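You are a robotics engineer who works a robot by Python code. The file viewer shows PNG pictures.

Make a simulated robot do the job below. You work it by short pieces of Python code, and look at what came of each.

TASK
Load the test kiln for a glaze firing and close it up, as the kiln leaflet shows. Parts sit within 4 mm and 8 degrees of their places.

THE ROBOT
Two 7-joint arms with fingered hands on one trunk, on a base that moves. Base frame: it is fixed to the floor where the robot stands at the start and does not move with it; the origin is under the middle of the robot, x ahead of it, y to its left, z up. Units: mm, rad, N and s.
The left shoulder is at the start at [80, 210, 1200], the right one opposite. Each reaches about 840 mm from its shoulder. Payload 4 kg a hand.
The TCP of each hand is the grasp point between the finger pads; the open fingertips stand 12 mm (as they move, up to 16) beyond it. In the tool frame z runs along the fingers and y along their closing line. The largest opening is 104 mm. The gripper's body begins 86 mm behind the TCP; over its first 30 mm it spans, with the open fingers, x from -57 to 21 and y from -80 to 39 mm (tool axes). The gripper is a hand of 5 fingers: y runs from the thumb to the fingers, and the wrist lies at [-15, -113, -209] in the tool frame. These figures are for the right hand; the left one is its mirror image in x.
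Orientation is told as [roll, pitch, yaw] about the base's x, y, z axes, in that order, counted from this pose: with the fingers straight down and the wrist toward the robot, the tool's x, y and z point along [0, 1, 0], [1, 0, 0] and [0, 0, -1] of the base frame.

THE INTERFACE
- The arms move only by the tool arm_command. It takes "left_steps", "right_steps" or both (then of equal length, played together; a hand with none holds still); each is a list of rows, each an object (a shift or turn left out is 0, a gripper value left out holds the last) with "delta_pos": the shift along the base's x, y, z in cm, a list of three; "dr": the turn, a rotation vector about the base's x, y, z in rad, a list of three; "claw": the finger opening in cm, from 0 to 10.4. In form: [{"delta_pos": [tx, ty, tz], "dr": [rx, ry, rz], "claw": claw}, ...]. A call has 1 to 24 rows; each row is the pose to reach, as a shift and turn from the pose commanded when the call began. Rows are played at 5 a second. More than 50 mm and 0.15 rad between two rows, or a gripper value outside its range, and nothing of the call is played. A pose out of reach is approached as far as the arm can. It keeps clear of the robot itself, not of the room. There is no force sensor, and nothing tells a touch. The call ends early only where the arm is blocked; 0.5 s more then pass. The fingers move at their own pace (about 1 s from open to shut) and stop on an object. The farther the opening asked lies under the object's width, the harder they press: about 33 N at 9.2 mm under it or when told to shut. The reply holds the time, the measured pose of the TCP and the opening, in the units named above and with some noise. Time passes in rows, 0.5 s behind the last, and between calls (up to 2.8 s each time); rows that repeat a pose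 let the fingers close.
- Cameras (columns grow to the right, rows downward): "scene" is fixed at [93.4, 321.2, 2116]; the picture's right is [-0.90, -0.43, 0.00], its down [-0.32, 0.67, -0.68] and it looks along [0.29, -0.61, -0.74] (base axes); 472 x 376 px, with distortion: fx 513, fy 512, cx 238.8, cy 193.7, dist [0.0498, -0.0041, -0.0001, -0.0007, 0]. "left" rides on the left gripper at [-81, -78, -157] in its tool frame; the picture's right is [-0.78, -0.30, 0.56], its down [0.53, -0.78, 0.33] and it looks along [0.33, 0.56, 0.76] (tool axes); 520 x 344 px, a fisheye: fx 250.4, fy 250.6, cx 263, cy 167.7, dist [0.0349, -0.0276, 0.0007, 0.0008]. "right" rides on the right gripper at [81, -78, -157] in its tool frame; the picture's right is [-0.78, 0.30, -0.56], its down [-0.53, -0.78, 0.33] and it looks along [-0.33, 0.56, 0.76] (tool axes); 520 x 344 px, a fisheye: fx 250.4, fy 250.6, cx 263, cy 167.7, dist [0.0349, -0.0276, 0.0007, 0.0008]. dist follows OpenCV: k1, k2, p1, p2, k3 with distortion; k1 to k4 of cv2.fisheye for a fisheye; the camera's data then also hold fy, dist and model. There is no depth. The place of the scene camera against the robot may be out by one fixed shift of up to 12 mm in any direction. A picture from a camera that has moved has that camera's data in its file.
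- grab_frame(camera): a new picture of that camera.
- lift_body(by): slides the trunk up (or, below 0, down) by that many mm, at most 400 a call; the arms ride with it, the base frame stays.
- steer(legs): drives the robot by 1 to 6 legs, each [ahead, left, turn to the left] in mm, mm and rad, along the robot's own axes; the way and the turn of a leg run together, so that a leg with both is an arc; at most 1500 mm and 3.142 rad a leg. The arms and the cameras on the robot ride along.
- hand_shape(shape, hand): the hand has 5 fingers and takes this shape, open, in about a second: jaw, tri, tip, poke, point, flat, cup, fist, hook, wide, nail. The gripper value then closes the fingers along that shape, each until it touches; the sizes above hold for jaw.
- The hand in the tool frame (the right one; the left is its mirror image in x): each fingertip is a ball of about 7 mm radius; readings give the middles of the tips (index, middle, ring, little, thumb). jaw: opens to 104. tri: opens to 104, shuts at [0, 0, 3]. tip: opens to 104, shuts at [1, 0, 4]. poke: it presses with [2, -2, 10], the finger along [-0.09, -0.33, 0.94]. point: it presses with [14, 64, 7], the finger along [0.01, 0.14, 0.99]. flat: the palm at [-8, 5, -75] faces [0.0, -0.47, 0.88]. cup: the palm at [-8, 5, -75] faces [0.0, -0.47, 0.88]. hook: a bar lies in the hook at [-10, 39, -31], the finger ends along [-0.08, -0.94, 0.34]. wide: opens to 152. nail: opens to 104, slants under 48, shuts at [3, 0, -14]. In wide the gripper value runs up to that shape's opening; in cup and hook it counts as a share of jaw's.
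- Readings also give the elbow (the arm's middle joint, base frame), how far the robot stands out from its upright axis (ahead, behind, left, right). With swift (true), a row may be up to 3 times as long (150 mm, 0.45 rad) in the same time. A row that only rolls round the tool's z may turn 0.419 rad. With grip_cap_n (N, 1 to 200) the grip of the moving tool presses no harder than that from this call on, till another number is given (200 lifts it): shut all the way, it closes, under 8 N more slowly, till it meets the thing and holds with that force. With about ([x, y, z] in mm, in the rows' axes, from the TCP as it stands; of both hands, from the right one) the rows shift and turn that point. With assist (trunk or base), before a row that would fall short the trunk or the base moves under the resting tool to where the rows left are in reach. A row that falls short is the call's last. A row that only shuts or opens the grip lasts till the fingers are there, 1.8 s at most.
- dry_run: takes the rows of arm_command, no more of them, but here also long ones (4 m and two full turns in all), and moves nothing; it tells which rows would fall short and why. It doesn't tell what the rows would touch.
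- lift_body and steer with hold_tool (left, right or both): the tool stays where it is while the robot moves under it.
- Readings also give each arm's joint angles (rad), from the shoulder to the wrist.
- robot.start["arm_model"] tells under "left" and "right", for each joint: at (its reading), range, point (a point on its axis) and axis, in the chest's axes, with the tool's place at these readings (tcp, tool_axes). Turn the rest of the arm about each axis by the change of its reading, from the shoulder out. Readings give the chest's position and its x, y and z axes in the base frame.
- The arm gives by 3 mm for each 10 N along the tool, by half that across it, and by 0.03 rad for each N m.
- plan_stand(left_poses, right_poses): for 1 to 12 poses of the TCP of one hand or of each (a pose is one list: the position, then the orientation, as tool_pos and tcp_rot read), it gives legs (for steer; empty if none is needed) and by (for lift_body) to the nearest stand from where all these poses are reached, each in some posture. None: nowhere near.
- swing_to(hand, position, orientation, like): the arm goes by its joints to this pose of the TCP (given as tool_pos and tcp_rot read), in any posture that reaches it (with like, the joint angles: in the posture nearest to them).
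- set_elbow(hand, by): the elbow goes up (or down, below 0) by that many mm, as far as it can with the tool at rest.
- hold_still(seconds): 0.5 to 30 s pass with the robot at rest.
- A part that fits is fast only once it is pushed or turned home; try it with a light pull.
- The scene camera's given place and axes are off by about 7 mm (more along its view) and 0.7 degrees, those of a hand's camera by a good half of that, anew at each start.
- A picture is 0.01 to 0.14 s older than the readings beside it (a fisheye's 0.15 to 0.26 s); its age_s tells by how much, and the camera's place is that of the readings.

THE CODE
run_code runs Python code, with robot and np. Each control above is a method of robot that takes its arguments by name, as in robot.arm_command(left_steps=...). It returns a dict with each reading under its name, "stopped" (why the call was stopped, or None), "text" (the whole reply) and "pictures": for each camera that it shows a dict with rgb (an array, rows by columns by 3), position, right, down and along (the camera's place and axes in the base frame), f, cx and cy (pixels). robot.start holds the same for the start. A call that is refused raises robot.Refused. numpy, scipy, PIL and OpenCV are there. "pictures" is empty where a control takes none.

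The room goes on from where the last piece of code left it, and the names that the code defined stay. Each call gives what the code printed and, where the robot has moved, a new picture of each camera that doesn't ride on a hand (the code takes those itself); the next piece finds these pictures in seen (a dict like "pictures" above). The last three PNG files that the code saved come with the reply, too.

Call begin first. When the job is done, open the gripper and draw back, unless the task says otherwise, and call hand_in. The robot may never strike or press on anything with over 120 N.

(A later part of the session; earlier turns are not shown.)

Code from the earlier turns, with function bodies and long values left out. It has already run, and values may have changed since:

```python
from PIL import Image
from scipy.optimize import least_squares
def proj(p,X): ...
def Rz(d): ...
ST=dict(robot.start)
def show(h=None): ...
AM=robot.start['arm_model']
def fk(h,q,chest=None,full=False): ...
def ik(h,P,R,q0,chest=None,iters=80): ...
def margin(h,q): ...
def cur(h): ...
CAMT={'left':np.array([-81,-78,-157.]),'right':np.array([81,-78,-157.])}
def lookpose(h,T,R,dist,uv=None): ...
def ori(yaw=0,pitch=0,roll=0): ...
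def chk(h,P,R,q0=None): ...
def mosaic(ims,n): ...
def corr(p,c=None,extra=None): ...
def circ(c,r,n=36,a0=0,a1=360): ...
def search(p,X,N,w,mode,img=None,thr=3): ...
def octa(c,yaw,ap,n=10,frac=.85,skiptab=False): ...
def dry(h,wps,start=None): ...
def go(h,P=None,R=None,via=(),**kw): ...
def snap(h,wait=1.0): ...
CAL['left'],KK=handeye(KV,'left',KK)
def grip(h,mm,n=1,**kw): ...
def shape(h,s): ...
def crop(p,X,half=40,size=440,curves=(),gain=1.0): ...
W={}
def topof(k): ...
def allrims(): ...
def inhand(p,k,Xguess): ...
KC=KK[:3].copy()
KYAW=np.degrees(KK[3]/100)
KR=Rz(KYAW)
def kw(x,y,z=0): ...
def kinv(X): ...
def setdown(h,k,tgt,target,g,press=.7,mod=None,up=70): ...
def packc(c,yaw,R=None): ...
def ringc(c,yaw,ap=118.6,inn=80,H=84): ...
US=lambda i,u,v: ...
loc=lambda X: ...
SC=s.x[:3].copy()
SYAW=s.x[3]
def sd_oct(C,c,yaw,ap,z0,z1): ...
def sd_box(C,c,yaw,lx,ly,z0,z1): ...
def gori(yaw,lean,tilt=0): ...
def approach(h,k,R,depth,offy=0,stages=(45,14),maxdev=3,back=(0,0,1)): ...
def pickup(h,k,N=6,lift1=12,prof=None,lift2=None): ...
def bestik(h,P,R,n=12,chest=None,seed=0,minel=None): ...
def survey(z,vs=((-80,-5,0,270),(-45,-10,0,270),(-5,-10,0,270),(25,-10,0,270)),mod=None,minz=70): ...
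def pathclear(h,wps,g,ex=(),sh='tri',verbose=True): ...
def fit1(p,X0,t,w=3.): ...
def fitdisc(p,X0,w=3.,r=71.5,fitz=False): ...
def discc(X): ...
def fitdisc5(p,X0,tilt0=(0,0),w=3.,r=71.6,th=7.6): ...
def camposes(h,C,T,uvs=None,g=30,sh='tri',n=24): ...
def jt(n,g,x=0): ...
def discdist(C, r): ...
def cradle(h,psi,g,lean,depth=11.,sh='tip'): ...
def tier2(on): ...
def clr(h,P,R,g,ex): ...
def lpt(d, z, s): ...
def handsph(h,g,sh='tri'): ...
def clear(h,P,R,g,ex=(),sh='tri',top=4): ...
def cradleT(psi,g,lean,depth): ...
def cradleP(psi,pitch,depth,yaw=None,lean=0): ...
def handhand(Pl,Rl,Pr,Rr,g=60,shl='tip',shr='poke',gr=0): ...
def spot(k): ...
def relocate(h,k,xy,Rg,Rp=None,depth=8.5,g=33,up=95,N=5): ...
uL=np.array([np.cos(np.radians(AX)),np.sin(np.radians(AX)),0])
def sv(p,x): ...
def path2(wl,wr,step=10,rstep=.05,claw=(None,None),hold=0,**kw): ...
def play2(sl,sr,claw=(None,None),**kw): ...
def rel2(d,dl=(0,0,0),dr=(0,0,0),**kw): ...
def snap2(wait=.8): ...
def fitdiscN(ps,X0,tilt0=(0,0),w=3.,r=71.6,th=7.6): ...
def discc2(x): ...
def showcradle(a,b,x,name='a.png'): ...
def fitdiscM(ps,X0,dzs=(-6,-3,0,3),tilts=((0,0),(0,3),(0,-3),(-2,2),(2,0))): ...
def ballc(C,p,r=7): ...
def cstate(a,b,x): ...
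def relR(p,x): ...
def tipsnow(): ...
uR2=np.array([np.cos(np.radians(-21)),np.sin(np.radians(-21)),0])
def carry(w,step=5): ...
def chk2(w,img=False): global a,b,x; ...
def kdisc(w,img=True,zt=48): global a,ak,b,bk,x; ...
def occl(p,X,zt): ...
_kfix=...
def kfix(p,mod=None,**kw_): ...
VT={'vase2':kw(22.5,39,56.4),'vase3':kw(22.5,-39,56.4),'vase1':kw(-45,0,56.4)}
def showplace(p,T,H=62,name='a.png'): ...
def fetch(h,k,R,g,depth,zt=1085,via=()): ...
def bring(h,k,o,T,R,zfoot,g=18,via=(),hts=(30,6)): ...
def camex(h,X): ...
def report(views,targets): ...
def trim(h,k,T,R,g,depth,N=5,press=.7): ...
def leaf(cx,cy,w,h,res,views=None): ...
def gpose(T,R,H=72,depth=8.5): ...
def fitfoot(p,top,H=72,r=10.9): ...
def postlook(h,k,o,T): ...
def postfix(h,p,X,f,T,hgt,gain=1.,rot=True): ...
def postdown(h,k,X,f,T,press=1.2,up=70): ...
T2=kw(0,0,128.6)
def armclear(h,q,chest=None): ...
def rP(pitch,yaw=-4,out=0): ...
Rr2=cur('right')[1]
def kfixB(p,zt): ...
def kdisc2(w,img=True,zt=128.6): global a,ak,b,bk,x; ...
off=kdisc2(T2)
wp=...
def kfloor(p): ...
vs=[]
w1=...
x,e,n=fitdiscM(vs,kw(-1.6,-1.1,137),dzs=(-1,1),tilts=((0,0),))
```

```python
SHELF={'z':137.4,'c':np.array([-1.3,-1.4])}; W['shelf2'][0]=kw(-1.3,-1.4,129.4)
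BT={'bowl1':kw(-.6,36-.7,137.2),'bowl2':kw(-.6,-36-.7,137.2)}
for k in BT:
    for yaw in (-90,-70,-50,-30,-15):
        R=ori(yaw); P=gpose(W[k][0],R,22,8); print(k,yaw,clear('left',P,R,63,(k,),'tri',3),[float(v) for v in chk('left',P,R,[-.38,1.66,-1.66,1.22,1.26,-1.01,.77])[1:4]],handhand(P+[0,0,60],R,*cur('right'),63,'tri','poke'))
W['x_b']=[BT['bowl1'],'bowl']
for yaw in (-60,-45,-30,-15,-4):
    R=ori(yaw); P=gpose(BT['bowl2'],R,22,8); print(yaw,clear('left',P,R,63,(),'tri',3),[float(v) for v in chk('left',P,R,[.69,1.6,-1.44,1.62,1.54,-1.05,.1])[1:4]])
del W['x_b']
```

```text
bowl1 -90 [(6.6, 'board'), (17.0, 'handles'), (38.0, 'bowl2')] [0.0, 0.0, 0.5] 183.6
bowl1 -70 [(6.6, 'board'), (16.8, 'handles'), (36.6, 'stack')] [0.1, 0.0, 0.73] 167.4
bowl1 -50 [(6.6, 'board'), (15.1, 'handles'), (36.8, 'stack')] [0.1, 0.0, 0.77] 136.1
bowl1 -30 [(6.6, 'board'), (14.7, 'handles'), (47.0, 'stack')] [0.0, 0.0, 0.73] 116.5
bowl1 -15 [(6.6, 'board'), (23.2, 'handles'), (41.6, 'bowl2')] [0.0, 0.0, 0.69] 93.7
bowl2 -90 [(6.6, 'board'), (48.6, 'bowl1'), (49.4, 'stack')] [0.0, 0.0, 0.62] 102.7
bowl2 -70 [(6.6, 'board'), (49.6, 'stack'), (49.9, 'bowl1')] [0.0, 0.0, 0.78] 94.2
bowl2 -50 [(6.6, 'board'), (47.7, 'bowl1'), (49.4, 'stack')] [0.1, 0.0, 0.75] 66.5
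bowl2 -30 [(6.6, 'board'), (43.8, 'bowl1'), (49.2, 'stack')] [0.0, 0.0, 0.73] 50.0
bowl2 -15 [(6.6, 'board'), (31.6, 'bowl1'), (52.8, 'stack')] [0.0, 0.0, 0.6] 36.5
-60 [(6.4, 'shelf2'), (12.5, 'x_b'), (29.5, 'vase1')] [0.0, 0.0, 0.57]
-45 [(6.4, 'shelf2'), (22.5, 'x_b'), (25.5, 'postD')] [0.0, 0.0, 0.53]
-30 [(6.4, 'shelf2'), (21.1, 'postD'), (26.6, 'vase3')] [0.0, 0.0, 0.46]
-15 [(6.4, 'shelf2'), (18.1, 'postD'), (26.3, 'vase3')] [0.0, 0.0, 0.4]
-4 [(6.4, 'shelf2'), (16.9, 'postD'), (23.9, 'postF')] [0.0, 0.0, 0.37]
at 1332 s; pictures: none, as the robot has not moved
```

```python
k='bowl1'; R=ori(-22)
grip('left',63)
up=topof(k)+[0,0,80]
wp=[(np.array([540,-330,1130.]),ori(-35)),(np.array([520,-560,1030.]),R),(up+[-25,25,0],R),(topof(k)+[0,0,45],R)]
w1,w2=pathclear('left',wp+[(gpose(W[k][0],R,22,8),R)],63,(k,'board')); assert w1[0]>8
go('left',*wp[-1],via=wp[:-1])
pics=approach('left',k,R,8,-1.3,stages=(40,14))
Image.fromarray(mosaic([crop(corr(q),topof(k)-[0,0,10],65,600,[allrims()],1.4) for q in (pics[0],pics[-1])],2)).save('a.png')
```

```text
hand (18.5, 'handles', array([ 574., -703.,  879.])) arm (43, 'parts', array([ 574., -703.,  879.])) jmargin 0.33 q [-0.61  1.4  -1.82  0.78  0.98 -1.01  1.29]
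 stage 40 part [-1.44  1.08  0.  ] 0.18 24 err [-2.22  0.87 -0.45]
 stage 14 part [-1.13  1.97  0.  ] 0.21 24 err [-0.28  1.36 -0.63]
 stage 0 part [-1.85  0.74  0.  ] 0.31 23 err [-0.1  -0.38 -0.17]
at 1342 s; pictures: scene, a.png
```

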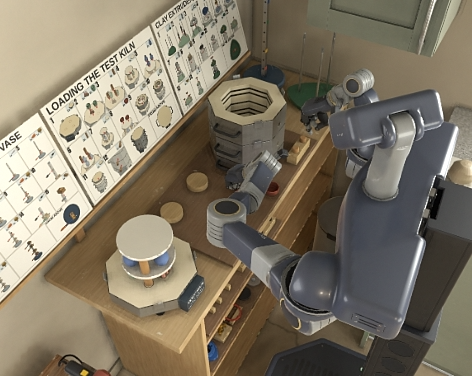

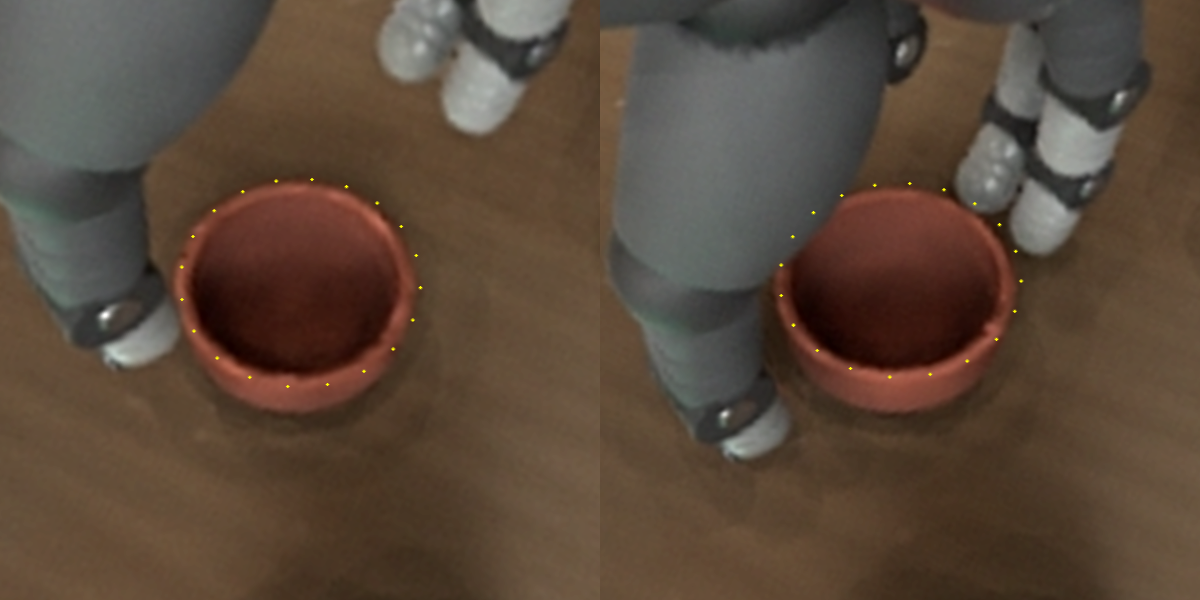

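```python
o=pickup('left',k,5,lift2=[-15,25,50])
```

```text
gap 41.9 [[-9.2, 26.2, 3.8], [9.3, 24.8, 4.2], [25.7, -7.0, -62.8], [35.7, -7.2, -68.5], [-0.3, -30.5, 2.6]]
[-1.74  0.54 -4.69] [-0.73 -1.11  0.  ] 0.5 14
[-2.82 -0.91 -4.69] 0.41 13 gap 40.6
at 1348 s; pictures: scene, a.png
```

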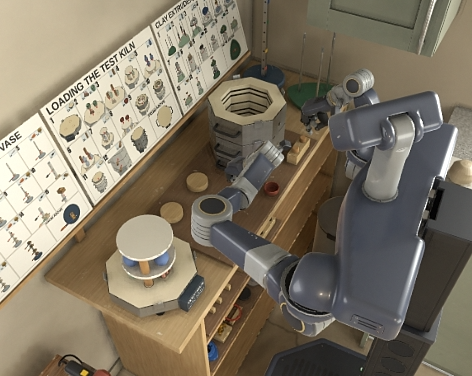

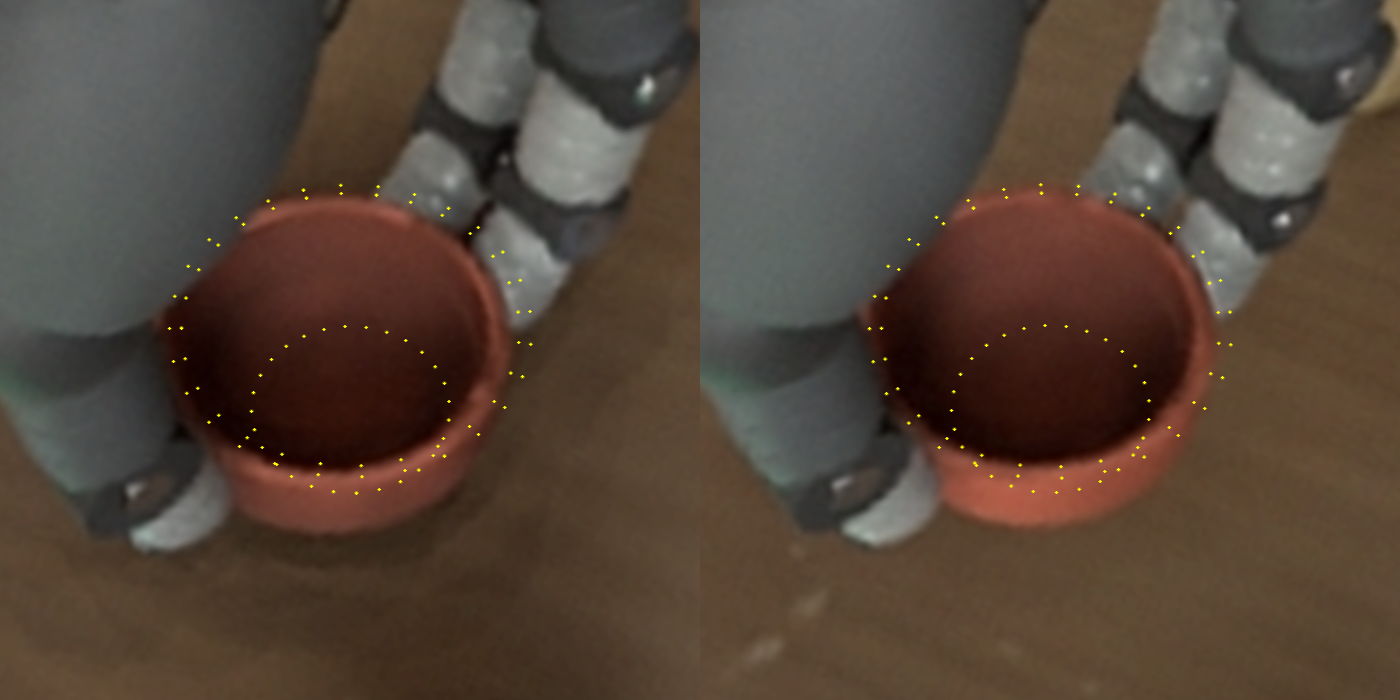

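```python
def fitbowl(p,X0,w=4.):
    q=corr(p); rgb=p['rgb'].astype(float); red=rgb[...,0]-rgb[...,1]; x=np.array(X0,float)
    for it in range(4):
        X,N=circ(x,24.7,40); d=x-q['position']; d[2]=0; d/=np.linalg.norm(d); far=N@d>-.1
        m1,n1,ok1=search(q,X,N,w if it<2 else 1.3,'down',img=red,thr=5); ok1&=far
        Xi=x+N*21.7; m2,n2,ok2=search(q,Xi,N,w if it<2 else 1.3,'up',img=red,thr=5); ok2&=N@d<-.1
        s=least_squares(lambda y:np.r_[((proj(q,X+[y[0],y[1],0])-m1)*n1).sum(1)[ok1],((proj(q,Xi+[y[0],y[1],0])-m2)*n2).sum(1)[ok2]],[0,0],loss='cauchy',f_scale=.5); x[:2]+=s.x
    return x,round(float(np.sqrt(np.median(s.fun**2))),2),int(ok1.sum()+ok2.sum())
if '_fit1b' not in globals(): _fit1b=fit1
def fit1(p,X0,t,w=3.): return fitbowl(p,X0) if t=='bowl' else _fit1b(p,X0,t,w)
for q_ in pics: print(fit1(q_,topof(k),'bowl')[0]-topof(k),fit1(q_,topof(k),'bowl')[1:])
p=snap('left',.5); t,Rt=p['T']; o,X,e,n=inhand(p,k,t+Rt@np.array([0,-1,-4.7])); print(o,e,n)
Rp=ori(-40); T=BT[k]
tgt=bring('left',k,o,T,Rp,1090,g=42,via=[(np.array([560,-520,1105.]),ori(-35))])
p=kfix(snap('left',.5)); X=fit1(p,T+[0,0,28],'bowl')[0]; print(X-T-[0,0,28])
Image.fromarray(np.hstack([crop(corr(p),X,55,700,[circ(X,24.7,40)[0],circ(X,21.7,40)[0]],1.1),crop(corr(p),kw(0,0,100),150,700,[discc2(np.r_[kw(*SHELF['c'],SHELF['z']),0,0]),octa(KC,np.radians(KYAW),KK[6])[0]],1.1)])).save('a.png')
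```

```text
[-1.25  0.88  0.  ] (0.2, 40)
[-1.28  1.8   0.  ] (0.3, 37)
[-2.01  0.34  0.  ] (0.22, 34)
[-2.11 -3.18 -4.7 ] 0.29 31
hand (6.3, 'shelf2', array([ 670., -270., 1074.])) arm (122, 'parts', array([ 558., -677.,  959.])) jmargin 0.37 q [ 0.79  1.53 -1.29  1.51  1.51 -1.2   0.01]
  in hand [-2.25 -3.13 -4.7 ] 0.2 30
 height 30 fix (array([ 0.52,  0.07, -0.71]), 69, 0.17) err [-0.5   0.13  0.73]
  in hand [-2.25 -2.98 -4.7 ] 0.2 31
 height 6 fix (array([ 1.09,  0.46, -0.16]), 66, 0.16) err [-1.12 -0.15 -0.13]
[1.01 0.43 0.  ]
at 1359 s; pictures: scene, a.png
```

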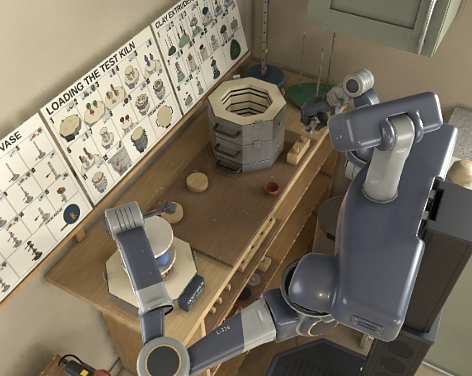

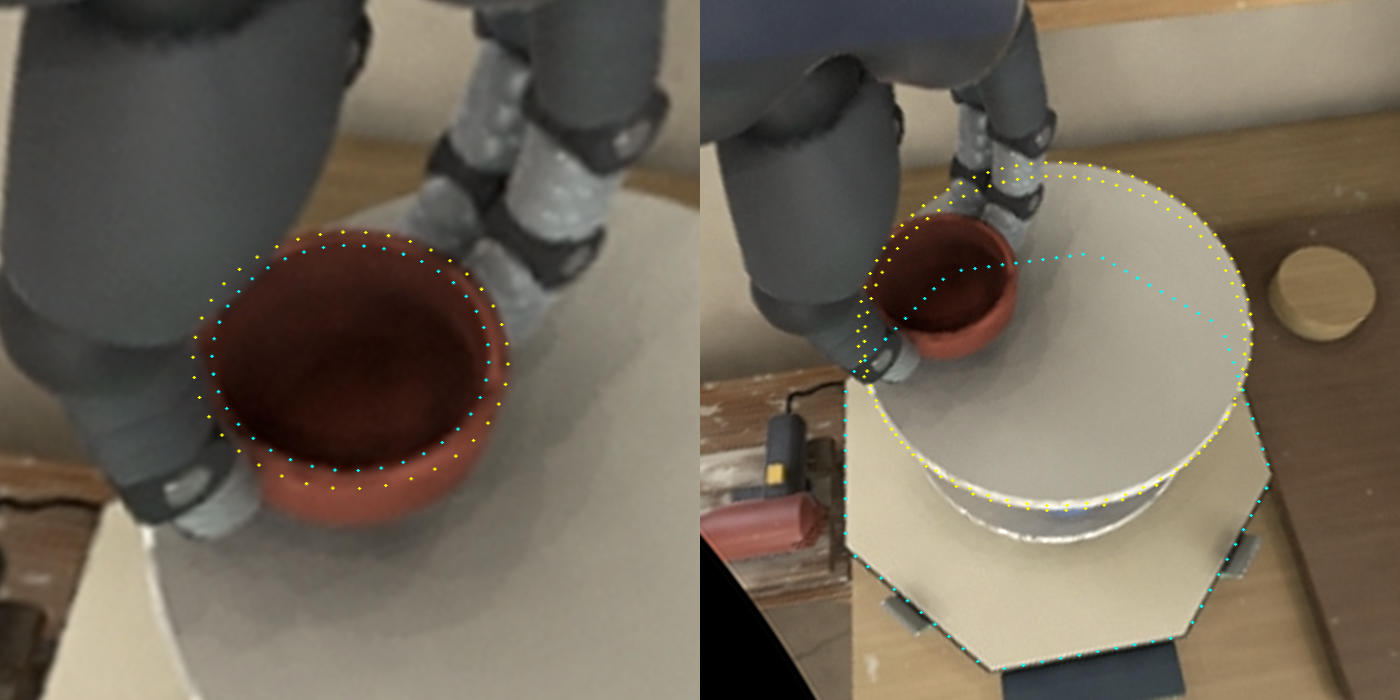

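```python
def bowlo(h,o):
    Tp=np.array(ST[h+'_fingertips'])[[0,1,4],:2]
    s=least_squares(lambda y:np.hypot(*(Tp-y[:2]).T)-y[2],[0,0,29.]); cc=s.x[:2]
    d=(o-CAMT[h]); d=d/d[2]; dz=((cc-o[:2])@d[:2])/(d[:2]@d[:2]); dz=-np.clip(dz,-1,4)
    return cc,dz
tipsnow(); print(ST['left_fingertips']); cc,dz=bowlo('left',o); print(cc,dz,CAMT['left'])
dv=(o-CAMT['left']); dv/=dv[2]; print(dv)
o2=o+dv*(-3.0); print(o2)
```

```text
[2.4, -0.1, 3.1] [-9.2, 26.2, 3.8] [-1.2, -30.7, 2.9] 40.6 0.2
[[-9.2, 26.2, 3.8], [8.3, 24.9, 3.1], [25.0, -5.6, -64.1], [35.6, -6.2, -69.0], [-1.2, -30.7, 2.9]]
[-2.49 -1.87] -0.8826923424338929 [ -81.  -78. -157.]
[0.52 0.49 1.  ]
[-3.66 -4.66 -7.7 ]
at 1359 s; pictures: none, as the robot has not moved
```

```python
p1,p2=setdown('left',k,tgt,T,60,press=.6,up=60)
X=topof(k)
Image.fromarray(np.hstack([crop(corr(p2),X,55,700,[circ(T+[0,0,22],24.7,40)[0]],1.1),crop(corr(p2),kw(0,0,100),150,700,[discc2(np.r_[kw(*SHELF['c'],SHELF['z']),0,0]),octa(KC,np.radians(KYAW),KK[6])[0]],1.1)])).save('b.png')
k='bowl2'; R=ori(-55); grip('left',63)
up=topof(k)+[0,0,80]
wp=[(np.array([600,-340,1140.]),ori(-45)),(np.array([520,-560,1030.]),R),(up,R),(topof(k)+[0,0,45],R)]
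w1,w2=pathclear('left',wp+[(gpose(W[k][0],R,22,8),R)],63,(k,'board')); assert w1[0]>8
print(handhand(up,R,*cur('right'),63,'tri','poke'))
go('left',*wp[-1],via=wp[:-1])
pics=approach('left',k,R,8,-1.3,stages=(40,14))
Image.fromarray(mosaic([crop(corr(q),topof(k)-[0,0,10],65,600,[allrims()],1.4) for q in (pics[0],pics[-1])],2)).save('a.png')
```

```text
released: off [ 0.49 -0.06  0.  ] 0.32 30 gap 60.2
clear: off [ 0.52 -0.09  0.  ] 0.21 40
hand (47.8, 'bowl1', array([ 655., -284., 1135.])) arm (43, 'parts', array([ 494., -757.,  879.])) jmargin 0.48 q [-0.61  1.33 -1.65  0.86  1.01 -0.83  0.75]
56.7
 stage 40 part [-1.22  0.78  0.  ] 0.34 39 err [-1.69  1.41 -0.46]
 stage 14 part [-1.61  0.97  0.  ] 0.23 40 err [-0.84  0.04  0.32]
 stage 0 part [-0.92 -0.41  0.  ] 0.2 32 err [-0.47 -0.46 -0.55]
at 1376 s; pictures: scene, b.png, a.png
```

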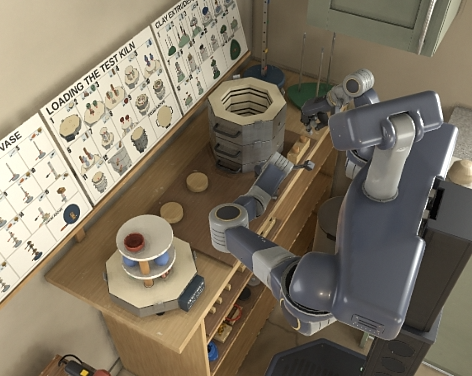

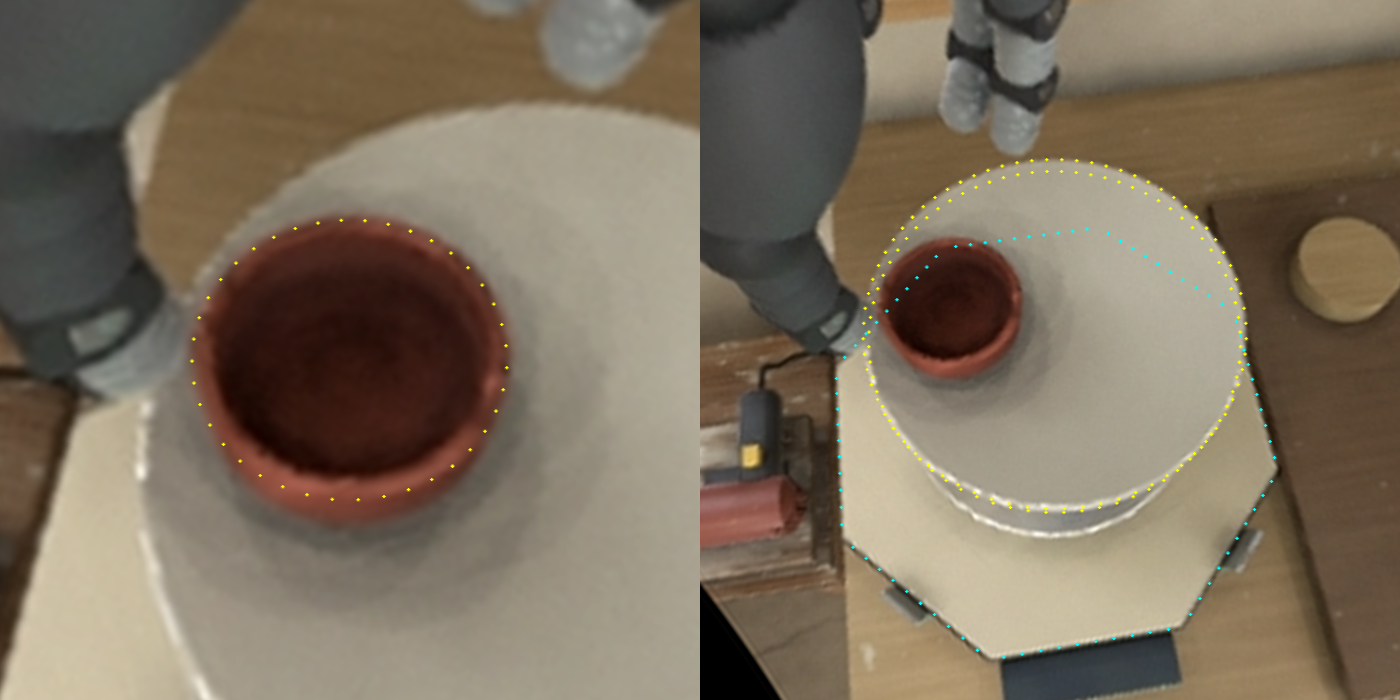

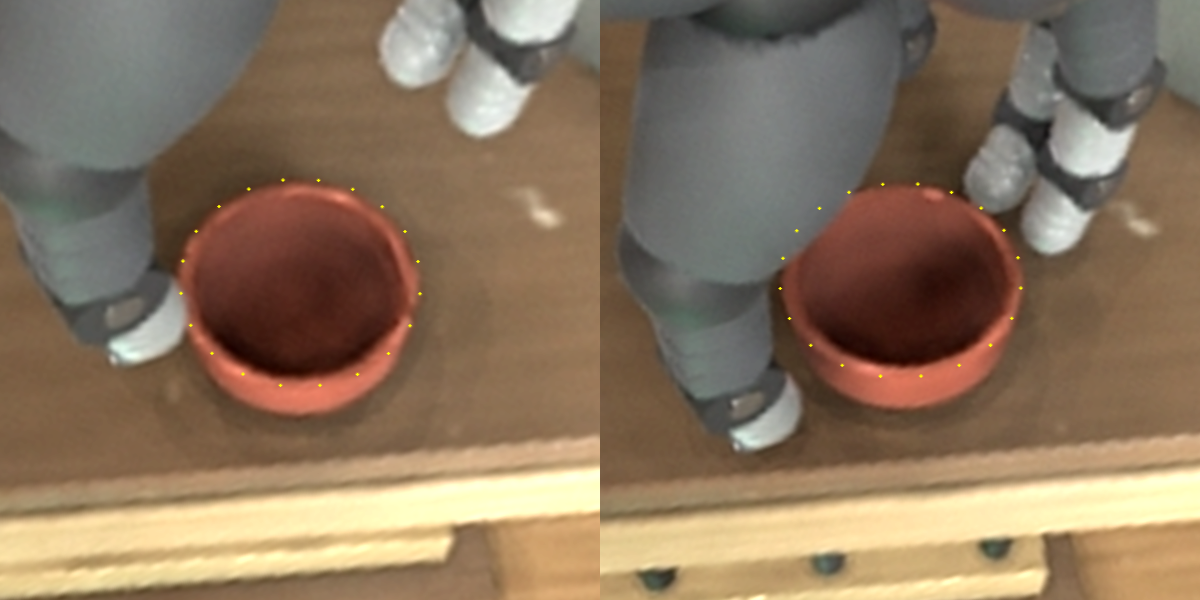

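```python
o=pickup('left',k,5,lift2=[0,30,60]); assert np.hypot(*o[:2])<5
Rp=ori(-30); T=BT[k]
tgt=bring('left',k,o,T,Rp,1092,g=42,via=[(np.array([560,-540,1108.]),ori(-35))])
print(clear('left',tgt,Rp,62,(k,)))
p=kfix(snap('left',.5)); X=fit1(p,T+[0,0,28],'bowl')[0]; print(X-T-[0,0,28])
Image.fromarray(np.hstack([crop(corr(p),X,55,700,[circ(X,24.7,40)[0],circ(X,21.7,40)[0]],1.1),crop(corr(p),kw(0,0,100),150,700,[discc2(np.r_[kw(*SHELF['c'],SHELF['z']),0,0]),octa(KC,np.radians(KYAW),KK[6])[0]],1.1)])).save('a.png')
```

```text
gap 41.6 [[-9.0, 27.2, 3.5], [9.1, 26.5, 4.3], [23.8, -6.5, -62.3], [36.8, -6.3, -68.7], [-0.6, -30.8, 3.2]]
[-0.68 -2.54 -4.21] [-1.72  0.69  0.  ] 0.21 29
[-0.69 -2.55 -4.21] 0.19 29 gap 41.6
hand (6.8, 'shelf2', array([ 664., -342., 1075.])) arm (134, 'parts', array([ 492., -726.,  971.])) jmargin 0.42 q [ 0.62  1.58 -1.36  1.58  1.31 -1.19  0.47]
  in hand [-0.34 -2.55 -4.21] 0.19 27
 height 30 fix (array([-0.04,  0.65,  0.5 ]), 61, 0.19) err [-0.81 -1.58 -0.33]
  in hand [-0.28 -2.43 -4.21] 0.17 27
 height 6 fix (array([-0.62,  0.88, -0.18]), 53, 0.12) err [-0.11  0.68  0.02]
[(6.6, 'shelf2'), (20.6, 'postD'), (26.9, 'vase3'), (30.0, 'vase1')]
[ 0.04 -0.43  0.  ]
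at 1391 s; pictures: scene, a.png
```

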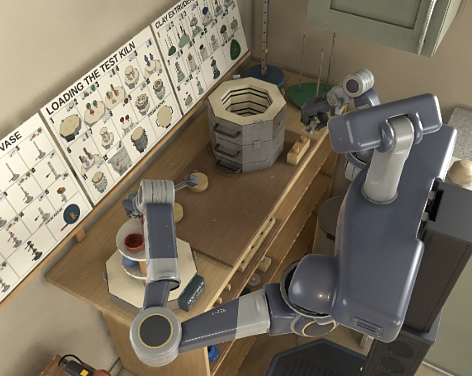

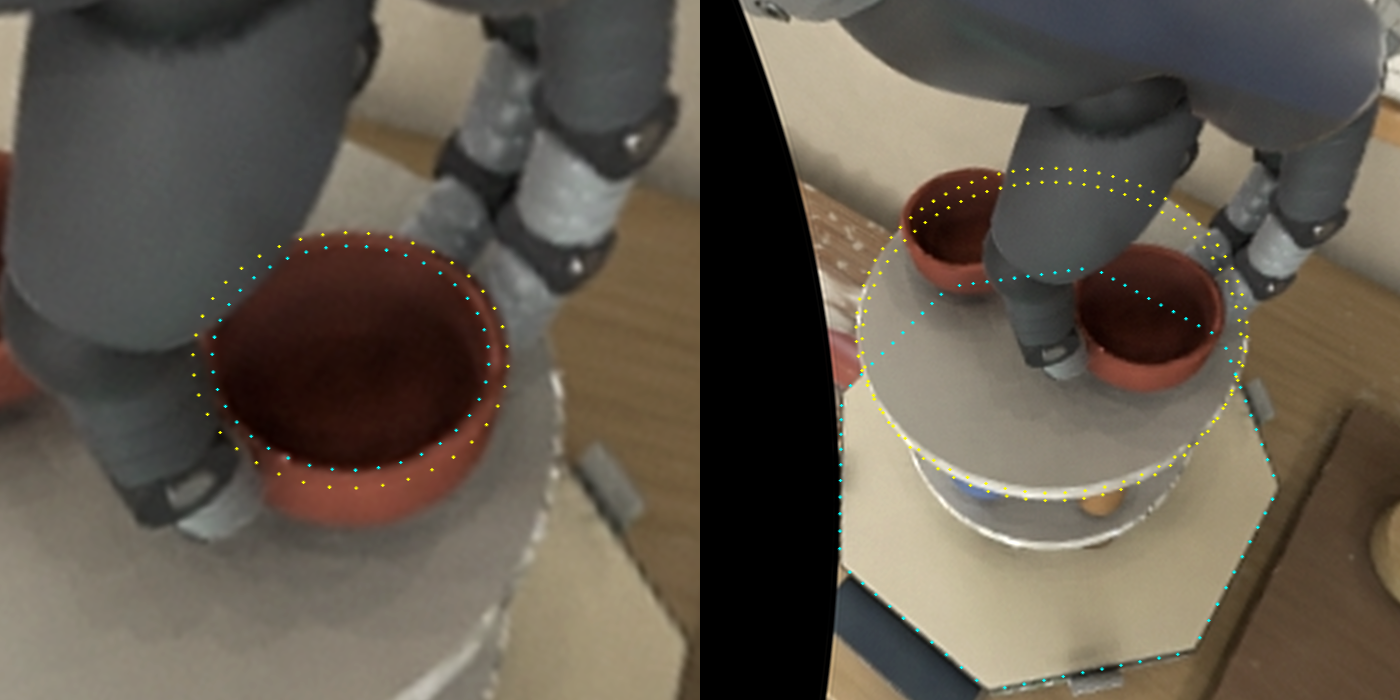

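```python
p1,p2=setdown('left',k,tgt,T,60,press=.6,up=70)
vs=[]
for v in ((-80,-5,0,280),(-45,-10,0,280),(-15,-10,0,280)):
    R=ori(*v[:3]); P=lookpose('left',kw(0,0,130),R,v[3]); P[2]=max(P[2],KC[2]+159+60); P[0]=min(P[0],720)
    w1,w2=pathclear('left',[(P,R)],60,verbose=False); assert w1[0]>25
    go('left',P,R); vs.append(kfloor(snap('left')))
x,e,n=fitdiscM(vs,kw(-1.6,-1.1,137),dzs=(-1,1),tilts=((0,0),)); print((KR.T@(x[:3]-KC)).round(1),x[3:].round(1),e,n)
for k in BT: print(k,[(KR.T@(fit1(p,topof(k),'bowl')[0]-KC)).round(1) for p in vs])
# side view
R=gori(-100,40); wp=[(np.array([560,-240,1150.]),gori(-70,15)),(np.array([520,-250,1030.]),R)]
w1,w2=pathclear('left',wp,60); assert w1[0]>25
go('left',*wp[-1],via=wp[:-1]); ps=kfloor(snap('left'))
feet=np.vstack([circ(W[k][0],11,20)[0] for k in W if W[k][0][2]>915 and W[k][1].startswith('post')]+[circ(W[k][0]+[0,0,22],20.5,24)[0] for k in VT])
Image.fromarray(np.hstack([crop(corr(vs[1]),kw(0,0,130),120,700,[circ(T_+[0,0,22],24.7,40)[0] for T_ in BT.values()],1.1),crop(corr(ps),kw(0,0,80),130,700,[feet],1.1)])).save('a.png')
```

```text
released: off [1.72 0.06 0.  ] 0.47 30 gap 60.8
clear: off [2.22 0.21 0.  ] 0.2 40
[ -1.1  -1.4 138.6] [-0. -0.] 0.25 [103, 104, 112]
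bowl1 [array([  0.4,  34.9, 159.2]), array([  1.4,  34.7, 159.2]), array([  1.1,  35.2, 159.2])]
bowl2 [array([  1.2, -37.5, 159.2]), array([  2.2, -38.3, 159.2]), array([  1.7, -37.3, 159.2])]
hand (45.0, 'shelf2', array([ 537., -246., 1081.])) arm (174, 'parts', array([ 520., -250., 1030.])) jmargin 0.4 q [ 1.4   1.02 -1.32  2.16  1.57 -1.22 -1.36]
at 1411 s; pictures: scene, a.png
```

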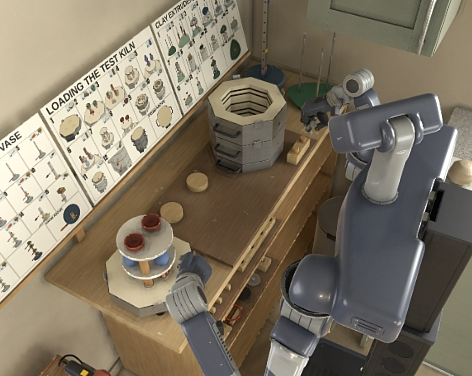

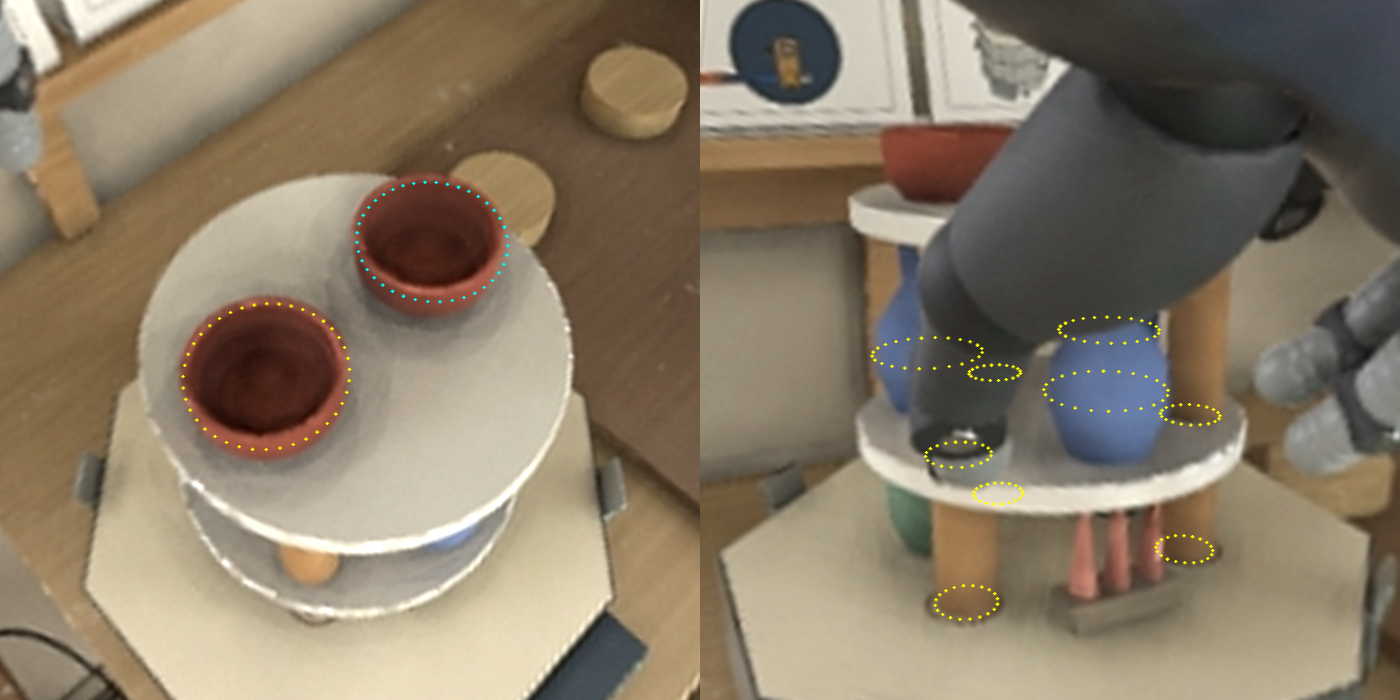

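```python
print(AM['right']['range'],AM['left']['range']); print(robot.start.get('stands out'),ST['stands out'],ST['trunk travel left (down, up)'])
pts=fk('right',np.array(ST['right_joint angles']),None,True)[2]; print(pts.round(),np.linalg.norm(np.diff(pts,axis=0),axis=1).round())
for g in (12,24):
    print(g,[(n,np.round(jt(n,g),1).tolist()) for n in ('tt','ip','mcp','tip','dip','pip')])
Image.fromarray(seen['scene']['rgb']).resize((1416,1128),Image.LANCZOS).save('a.png')
```

```text
[[-1.8675, 1.8675], [-1.15192, 2.16421], [-2.56563, 2.56563], [0.03491, 2.56563], [-2.86234, 2.86234], [-2.00713, 2.00713], [-3.00197, 3.00197]] [[-1.8675, 1.8675], [-1.15192, 2.16421], [-2.56563, 2.56563], [0.03491, 2.56563], [-2.86234, 2.86234], [-2.00713, 2.00713], [-3.00197, 3.00197]]
[641.0, 270.0, 297.0, 557.0] [432.0, 270.0, 537.0, 543.0] [-591.0, 249.0]
[[ 190. -628. 1287.]
 [ 190. -628. 1217.]
 [ 175. -695. 1159.]
 [ 128. -841. 1013.]
 [ 186. -851. 1092.]
 [ 312. -913. 1241.]
 [ 354. -913. 1185.]] [ 70.  90. 211.  98. 204.  70.]
12 [('tt', [0.0, -14.0, 2.7]), ('ip', [0.0, -24.0, -15.0]), ('mcp', [0.0, -32.0, -52.0]), ('tip', [0.0, 13.0, 4.2]), ('dip', [0.0, 26.0, -7.0]), ('pip', [0.0, 33.0, -31.0])]
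24 [('tt', [0.0, -19.4, 2.7]), ('ip', [0.0, -28.4, -15.6]), ('mcp', [0.0, -36.4, -52.0]), ('tip', [0.0, 18.5, 3.9]), ('dip', [0.0, 30.4, -7.0]), ('pip', [0.0, 38.1, -31.6])]
at 1411 s; pictures: a.png
```

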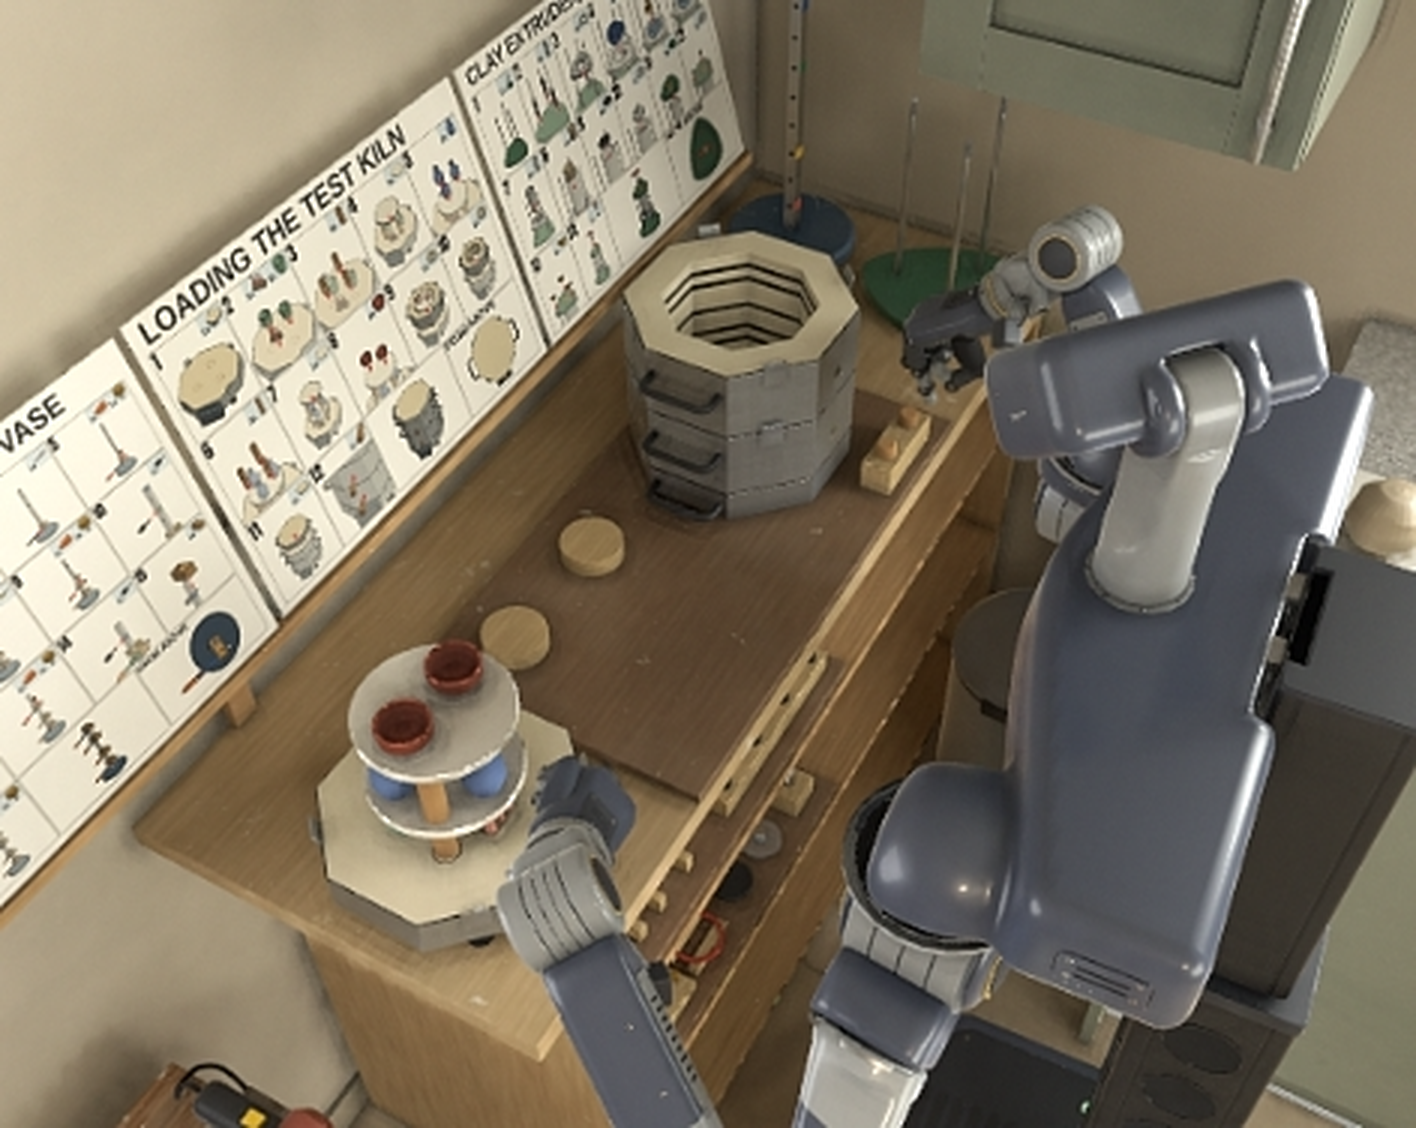

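```python
def hpos(c,yaw,side,dx=0): return np.array(c,float)+Rz(yaw)@np.array([dx,side*150,-25.])
def ringdist(C,r,c,yaw,H=84.3,hz=25):
    L=(C-c)@Rz(yaw); d=sd_oct(C,c,yaw,120,c[2]-H*3,c[2])-r
    out=[]
    for s in (1,-1):
        for dz in (0,H):
            A=[np.array([-45,s*120,-hz-dz]),np.array([-45,s*150,-hz-dz]),np.array([45,s*150,-hz-dz]),np.array([45,s*120,-hz-dz])]
            for a_,b_ in zip(A,A[1:]):
                t=np.clip((L-a_)@(b_-a_)/((b_-a_)@(b_-a_)),0,1); out.append(np.linalg.norm(L-a_-t[:,None]*(b_-a_),axis=1)-6-r)
    return d,np.min(out,0)
def hgrip(h,tilt,lean,dep,c=None,yaw=None,dx=0):
    c=SC if c is None else c; yaw=SYAW if yaw is None else yaw
    R=gori(yaw-90,lean,tilt); return hpos(c,yaw,1 if h=='left' else -1,dx)-R@np.array([0,-.5,3.3-dep]),R
for h,tilts in (('left',(-10,-20,-30,-40)),('right',(0,10,18,26))):
    for tilt in tilts:
        for sh in ('tri',):
            P,R=hgrip(h,tilt,0,3); res=[]
            for g in (20,12):
                S=handsph(h,g,sh); C=S[:,:3]@R.T+P; d,dh=ringdist(C,S[:,3],SC,SYAW); res.append((g,round(d.min(),1),int(d.argmin()),round(dh.min(),1)))
            print(h,tilt,sh,res,'wrist',(P+R@[15 if h=='left' else -15,-113,-209]).round())
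```

```text
left -10 tri [(20, np.float64(-7.7), 34, np.float64(4.2)), (12, np.float64(-5.1), 58, np.float64(0.7))] wrist [ 693. -621. 1232.]
left -20 tri [(20, np.float64(-3.2), 56, np.float64(4.2)), (12, np.float64(-0.4), 53, np.float64(0.7))] wrist [ 694. -591. 1204.]
left -30 tri [(20, np.float64(0.1), 30, np.float64(4.2)), (12, np.float64(2.7), 30, np.float64(0.7))] wrist [ 696. -566. 1171.]
left -40 tri [(20, np.float64(4.1), 53, np.float64(4.2)), (12, np.float64(6.4), 53, np.float64(0.7))] wrist [ 697. -547. 1134.]
right 0 tri [(20, np.float64(-7.5), 10, np.float64(4.2)), (12, np.float64(-4.9), 10, np.float64(0.7))] wrist [ 641. -953. 1255.]
right 10 tri [(20, np.float64(-2.4), 9, np.float64(4.2)), (12, np.float64(0.4), 9, np.float64(0.7))] wrist [ 639. -991. 1271.]
right 18 tri [(20, np.float64(1.2), 7, np.float64(4.2)), (12, np.float64(3.9), 7, np.float64(0.7))] wrist [  637. -1023.  1280.]
right 26 tri [(20, np.float64(4.6), 7, np.float64(4.2)), (12, np.float64(7.1), 7, np.float64(0.7))] wrist [  634. -1056.  1283.]
at 1411 s; pictures: none, as the robot has not moved
```

```python
def chestat(bx,by,hd,z): return (np.array([bx,by,z])+Rz(hd)@[2.,0,0],Rz(hd))
QL=np.array([0.3,1.2,-1.5,1.3,1.0,-.6,-.8]); QR=np.array([0.9,1.5,-1.4,.9,1.0,-1.2,1.3])
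def both(ch,c,yaw,tl=-36,tr=23,ll=0,lr=8,ql=QL,qr=QR):
    out=[]
    for h,t,l,q0 in (('left',tl,ll,ql),('right',tr,lr,qr)):
        P,R=hgrip(h,t,l,3,c,yaw); q,e,er=ik(h,P,R,q0,ch); out.append((q,round(e,1),round(float(margin(h,q).min()),2),fk(h,q,ch,True)[2][3].round()))
    return out
print(hgrip('right',23,8,3)[0]+hgrip('right',23,8,3)[1]@[-15,-113,-209],hgrip('right',23,-8,3)[0]+hgrip('right',23,-8,3)[1]@[-15,-113,-209])
for bx,by,hd in ((110,-421,0),(140,-440,0),(160,-450,0),(160,-450,-8),(180,-450,-4)):
    for lr in (0,10):
        o_=both(chestat(bx,by,hd,1280),SC,SYAW,lr=lr)
        print(bx,by,hd,lr); [print('    ',v) for v in o_]
```

```text
[  606.47 -1039.87  1278.63] [  664.5  -1045.23  1282.47]
110 -421 0 0
     (array([-0.58,  1.33, -0.85,  0.06,  2.18, -0.93, -1.61]), np.float64(19.8), 0.03, array([ 439., -354., 1197.]))
     (array([ 0.78,  1.56, -1.38,  0.06,  1.19, -1.42,  0.93]), np.float64(6.2), 0.03, array([ 389., -854., 1276.]))
110 -421 0 10
     (array([-0.58,  1.33, -0.85,  0.06,  2.18, -0.93, -1.61]), np.float64(19.8), 0.03, array([ 439., -354., 1197.]))
     (array([ 0.98,  1.51, -1.33,  0.41,  1.18, -1.37,  1.15]), np.float64(0.0), 0.37, array([ 339., -889., 1259.]))
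140 -440 0 0
     (array([-0.52,  1.28, -0.89,  0.21,  2.17, -0.94, -1.55]), np.float64(0.1), 0.17, array([ 474., -354., 1182.]))
     (array([ 0.99,  1.53, -1.39,  0.48,  1.17, -1.51,  1.11]), np.float64(0.0), 0.44, array([ 366., -910., 1265.]))
140 -440 0 10
     (array([-0.52,  1.28, -0.89,  0.21,  2.17, -0.94, -1.55]), np.float64(0.1), 0.17, array([ 474., -354., 1182.]))
     (array([ 1.16,  1.47, -1.34,  0.74,  1.16, -1.43,  1.29]), np.float64(0.0), 0.58, array([ 321., -929., 1248.]))
160 -450 0 0
     (array([-0.39,  1.19, -0.96,  0.5 ,  2.1 , -0.85, -1.4 ]), np.float64(0.0), 0.47, array([ 499., -327., 1157.]))
     (array([ 1.11,  1.51, -1.39,  0.68,  1.17, -1.55,  1.19]), np.float64(0.0), 0.46, array([ 356., -934., 1259.]))
160 -450 0 10
     (array([-0.39,  1.19, -0.96,  0.5 ,  2.1 , -0.85, -1.4 ]), np.float64(0.0), 0.47, array([ 499., -327., 1157.]))
     (array([ 1.25,  1.46, -1.35,  0.89,  1.15, -1.46,  1.35]), np.float64(0.0), 0.55, array([ 315., -946., 1243.]))
160 -450 -8 0
     (array([-0.13,  1.11, -1.05,  0.77,  2.02, -0.76, -1.25]), np.float64(0.1), 0.74, array([ 527., -305., 1138.]))
     (array([ 0.85,  1.52, -1.4 ,  0.54,  1.17, -1.53,  1.17]), np.float64(0.0), 0.48, array([ 358., -928., 1264.]))
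160 -450 -8 10
     (array([-0.13,  1.11, -1.05,  0.77,  2.02, -0.76, -1.25]), np.float64(0.1), 0.74, array([ 527., -305., 1138.]))
     (array([ 1.01,  1.47, -1.35,  0.79,  1.15, -1.45,  1.35]), np.float64(0.0), 0.56, array([ 315., -947., 1247.]))
180 -450 -4 0
     (array([-0.22,  1.11, -1.04,  0.78,  2.01, -0.75, -1.24]), np.float64(0.1), 0.74, array([ 532., -302., 1137.]))
     (array([ 1.07,  1.5 , -1.4 ,  0.74,  1.17, -1.56,  1.22]), np.float64(0.0), 0.45, array([ 353., -942., 1258.]))
180 -450 -4 10
     (array([-0.22,  1.11, -1.04,  0.78,  2.01, -0.75, -1.24]), np.float64(0.1), 0.74, array([ 532., -302., 1137.]))
     (array([ 1.2 ,  1.45, -1.35,  0.94,  1.15, -1.47,  1.37]), np.float64(0.0), 0.54, array([ 313., -953., 1241.]))
at 1411 s; pictures: none, as the robot has not moved
```

```python
R=gori(-94,8,23); P=np.array([430,-850,1060.])
wp=[(np.array([430,-880,1050.]),gori(-45,4,10)),(P,R)]
pathclear('right',wp,0,(),'poke'); print(dry('right',wp))
go('right',*wp[-1],via=wp[:-1]); show('right')
p1=snap('right'); 
Image.fromarray(p1['rgb']).resize((1560,1032),Image.LANCZOS).save('a.png')
```

```text
hand (68.4, 'stack', array([ 430., -898., 1032.])) arm (59, 'counter', array([ 430., -898., 1032.])) jmargin 0.03 q [ 1.7   1.43 -1.15  2.01  1.32 -1.98  1.88]
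(True, 'every row is in reach')
right [ 428.3 -850.7 1060.7] [  7.6  23.1 -94.2] gap 0.2 q [ 1.7   1.41 -1.12  2.02  1.31 -2.02  1.88] elb [ 137.6 -921.6 1158.1]
base [110.5, -420.8, -0.0] chest [111.9, -420.3, 1216.0] t 1413.9
at 1415 s; pictures: scene, a.png
```

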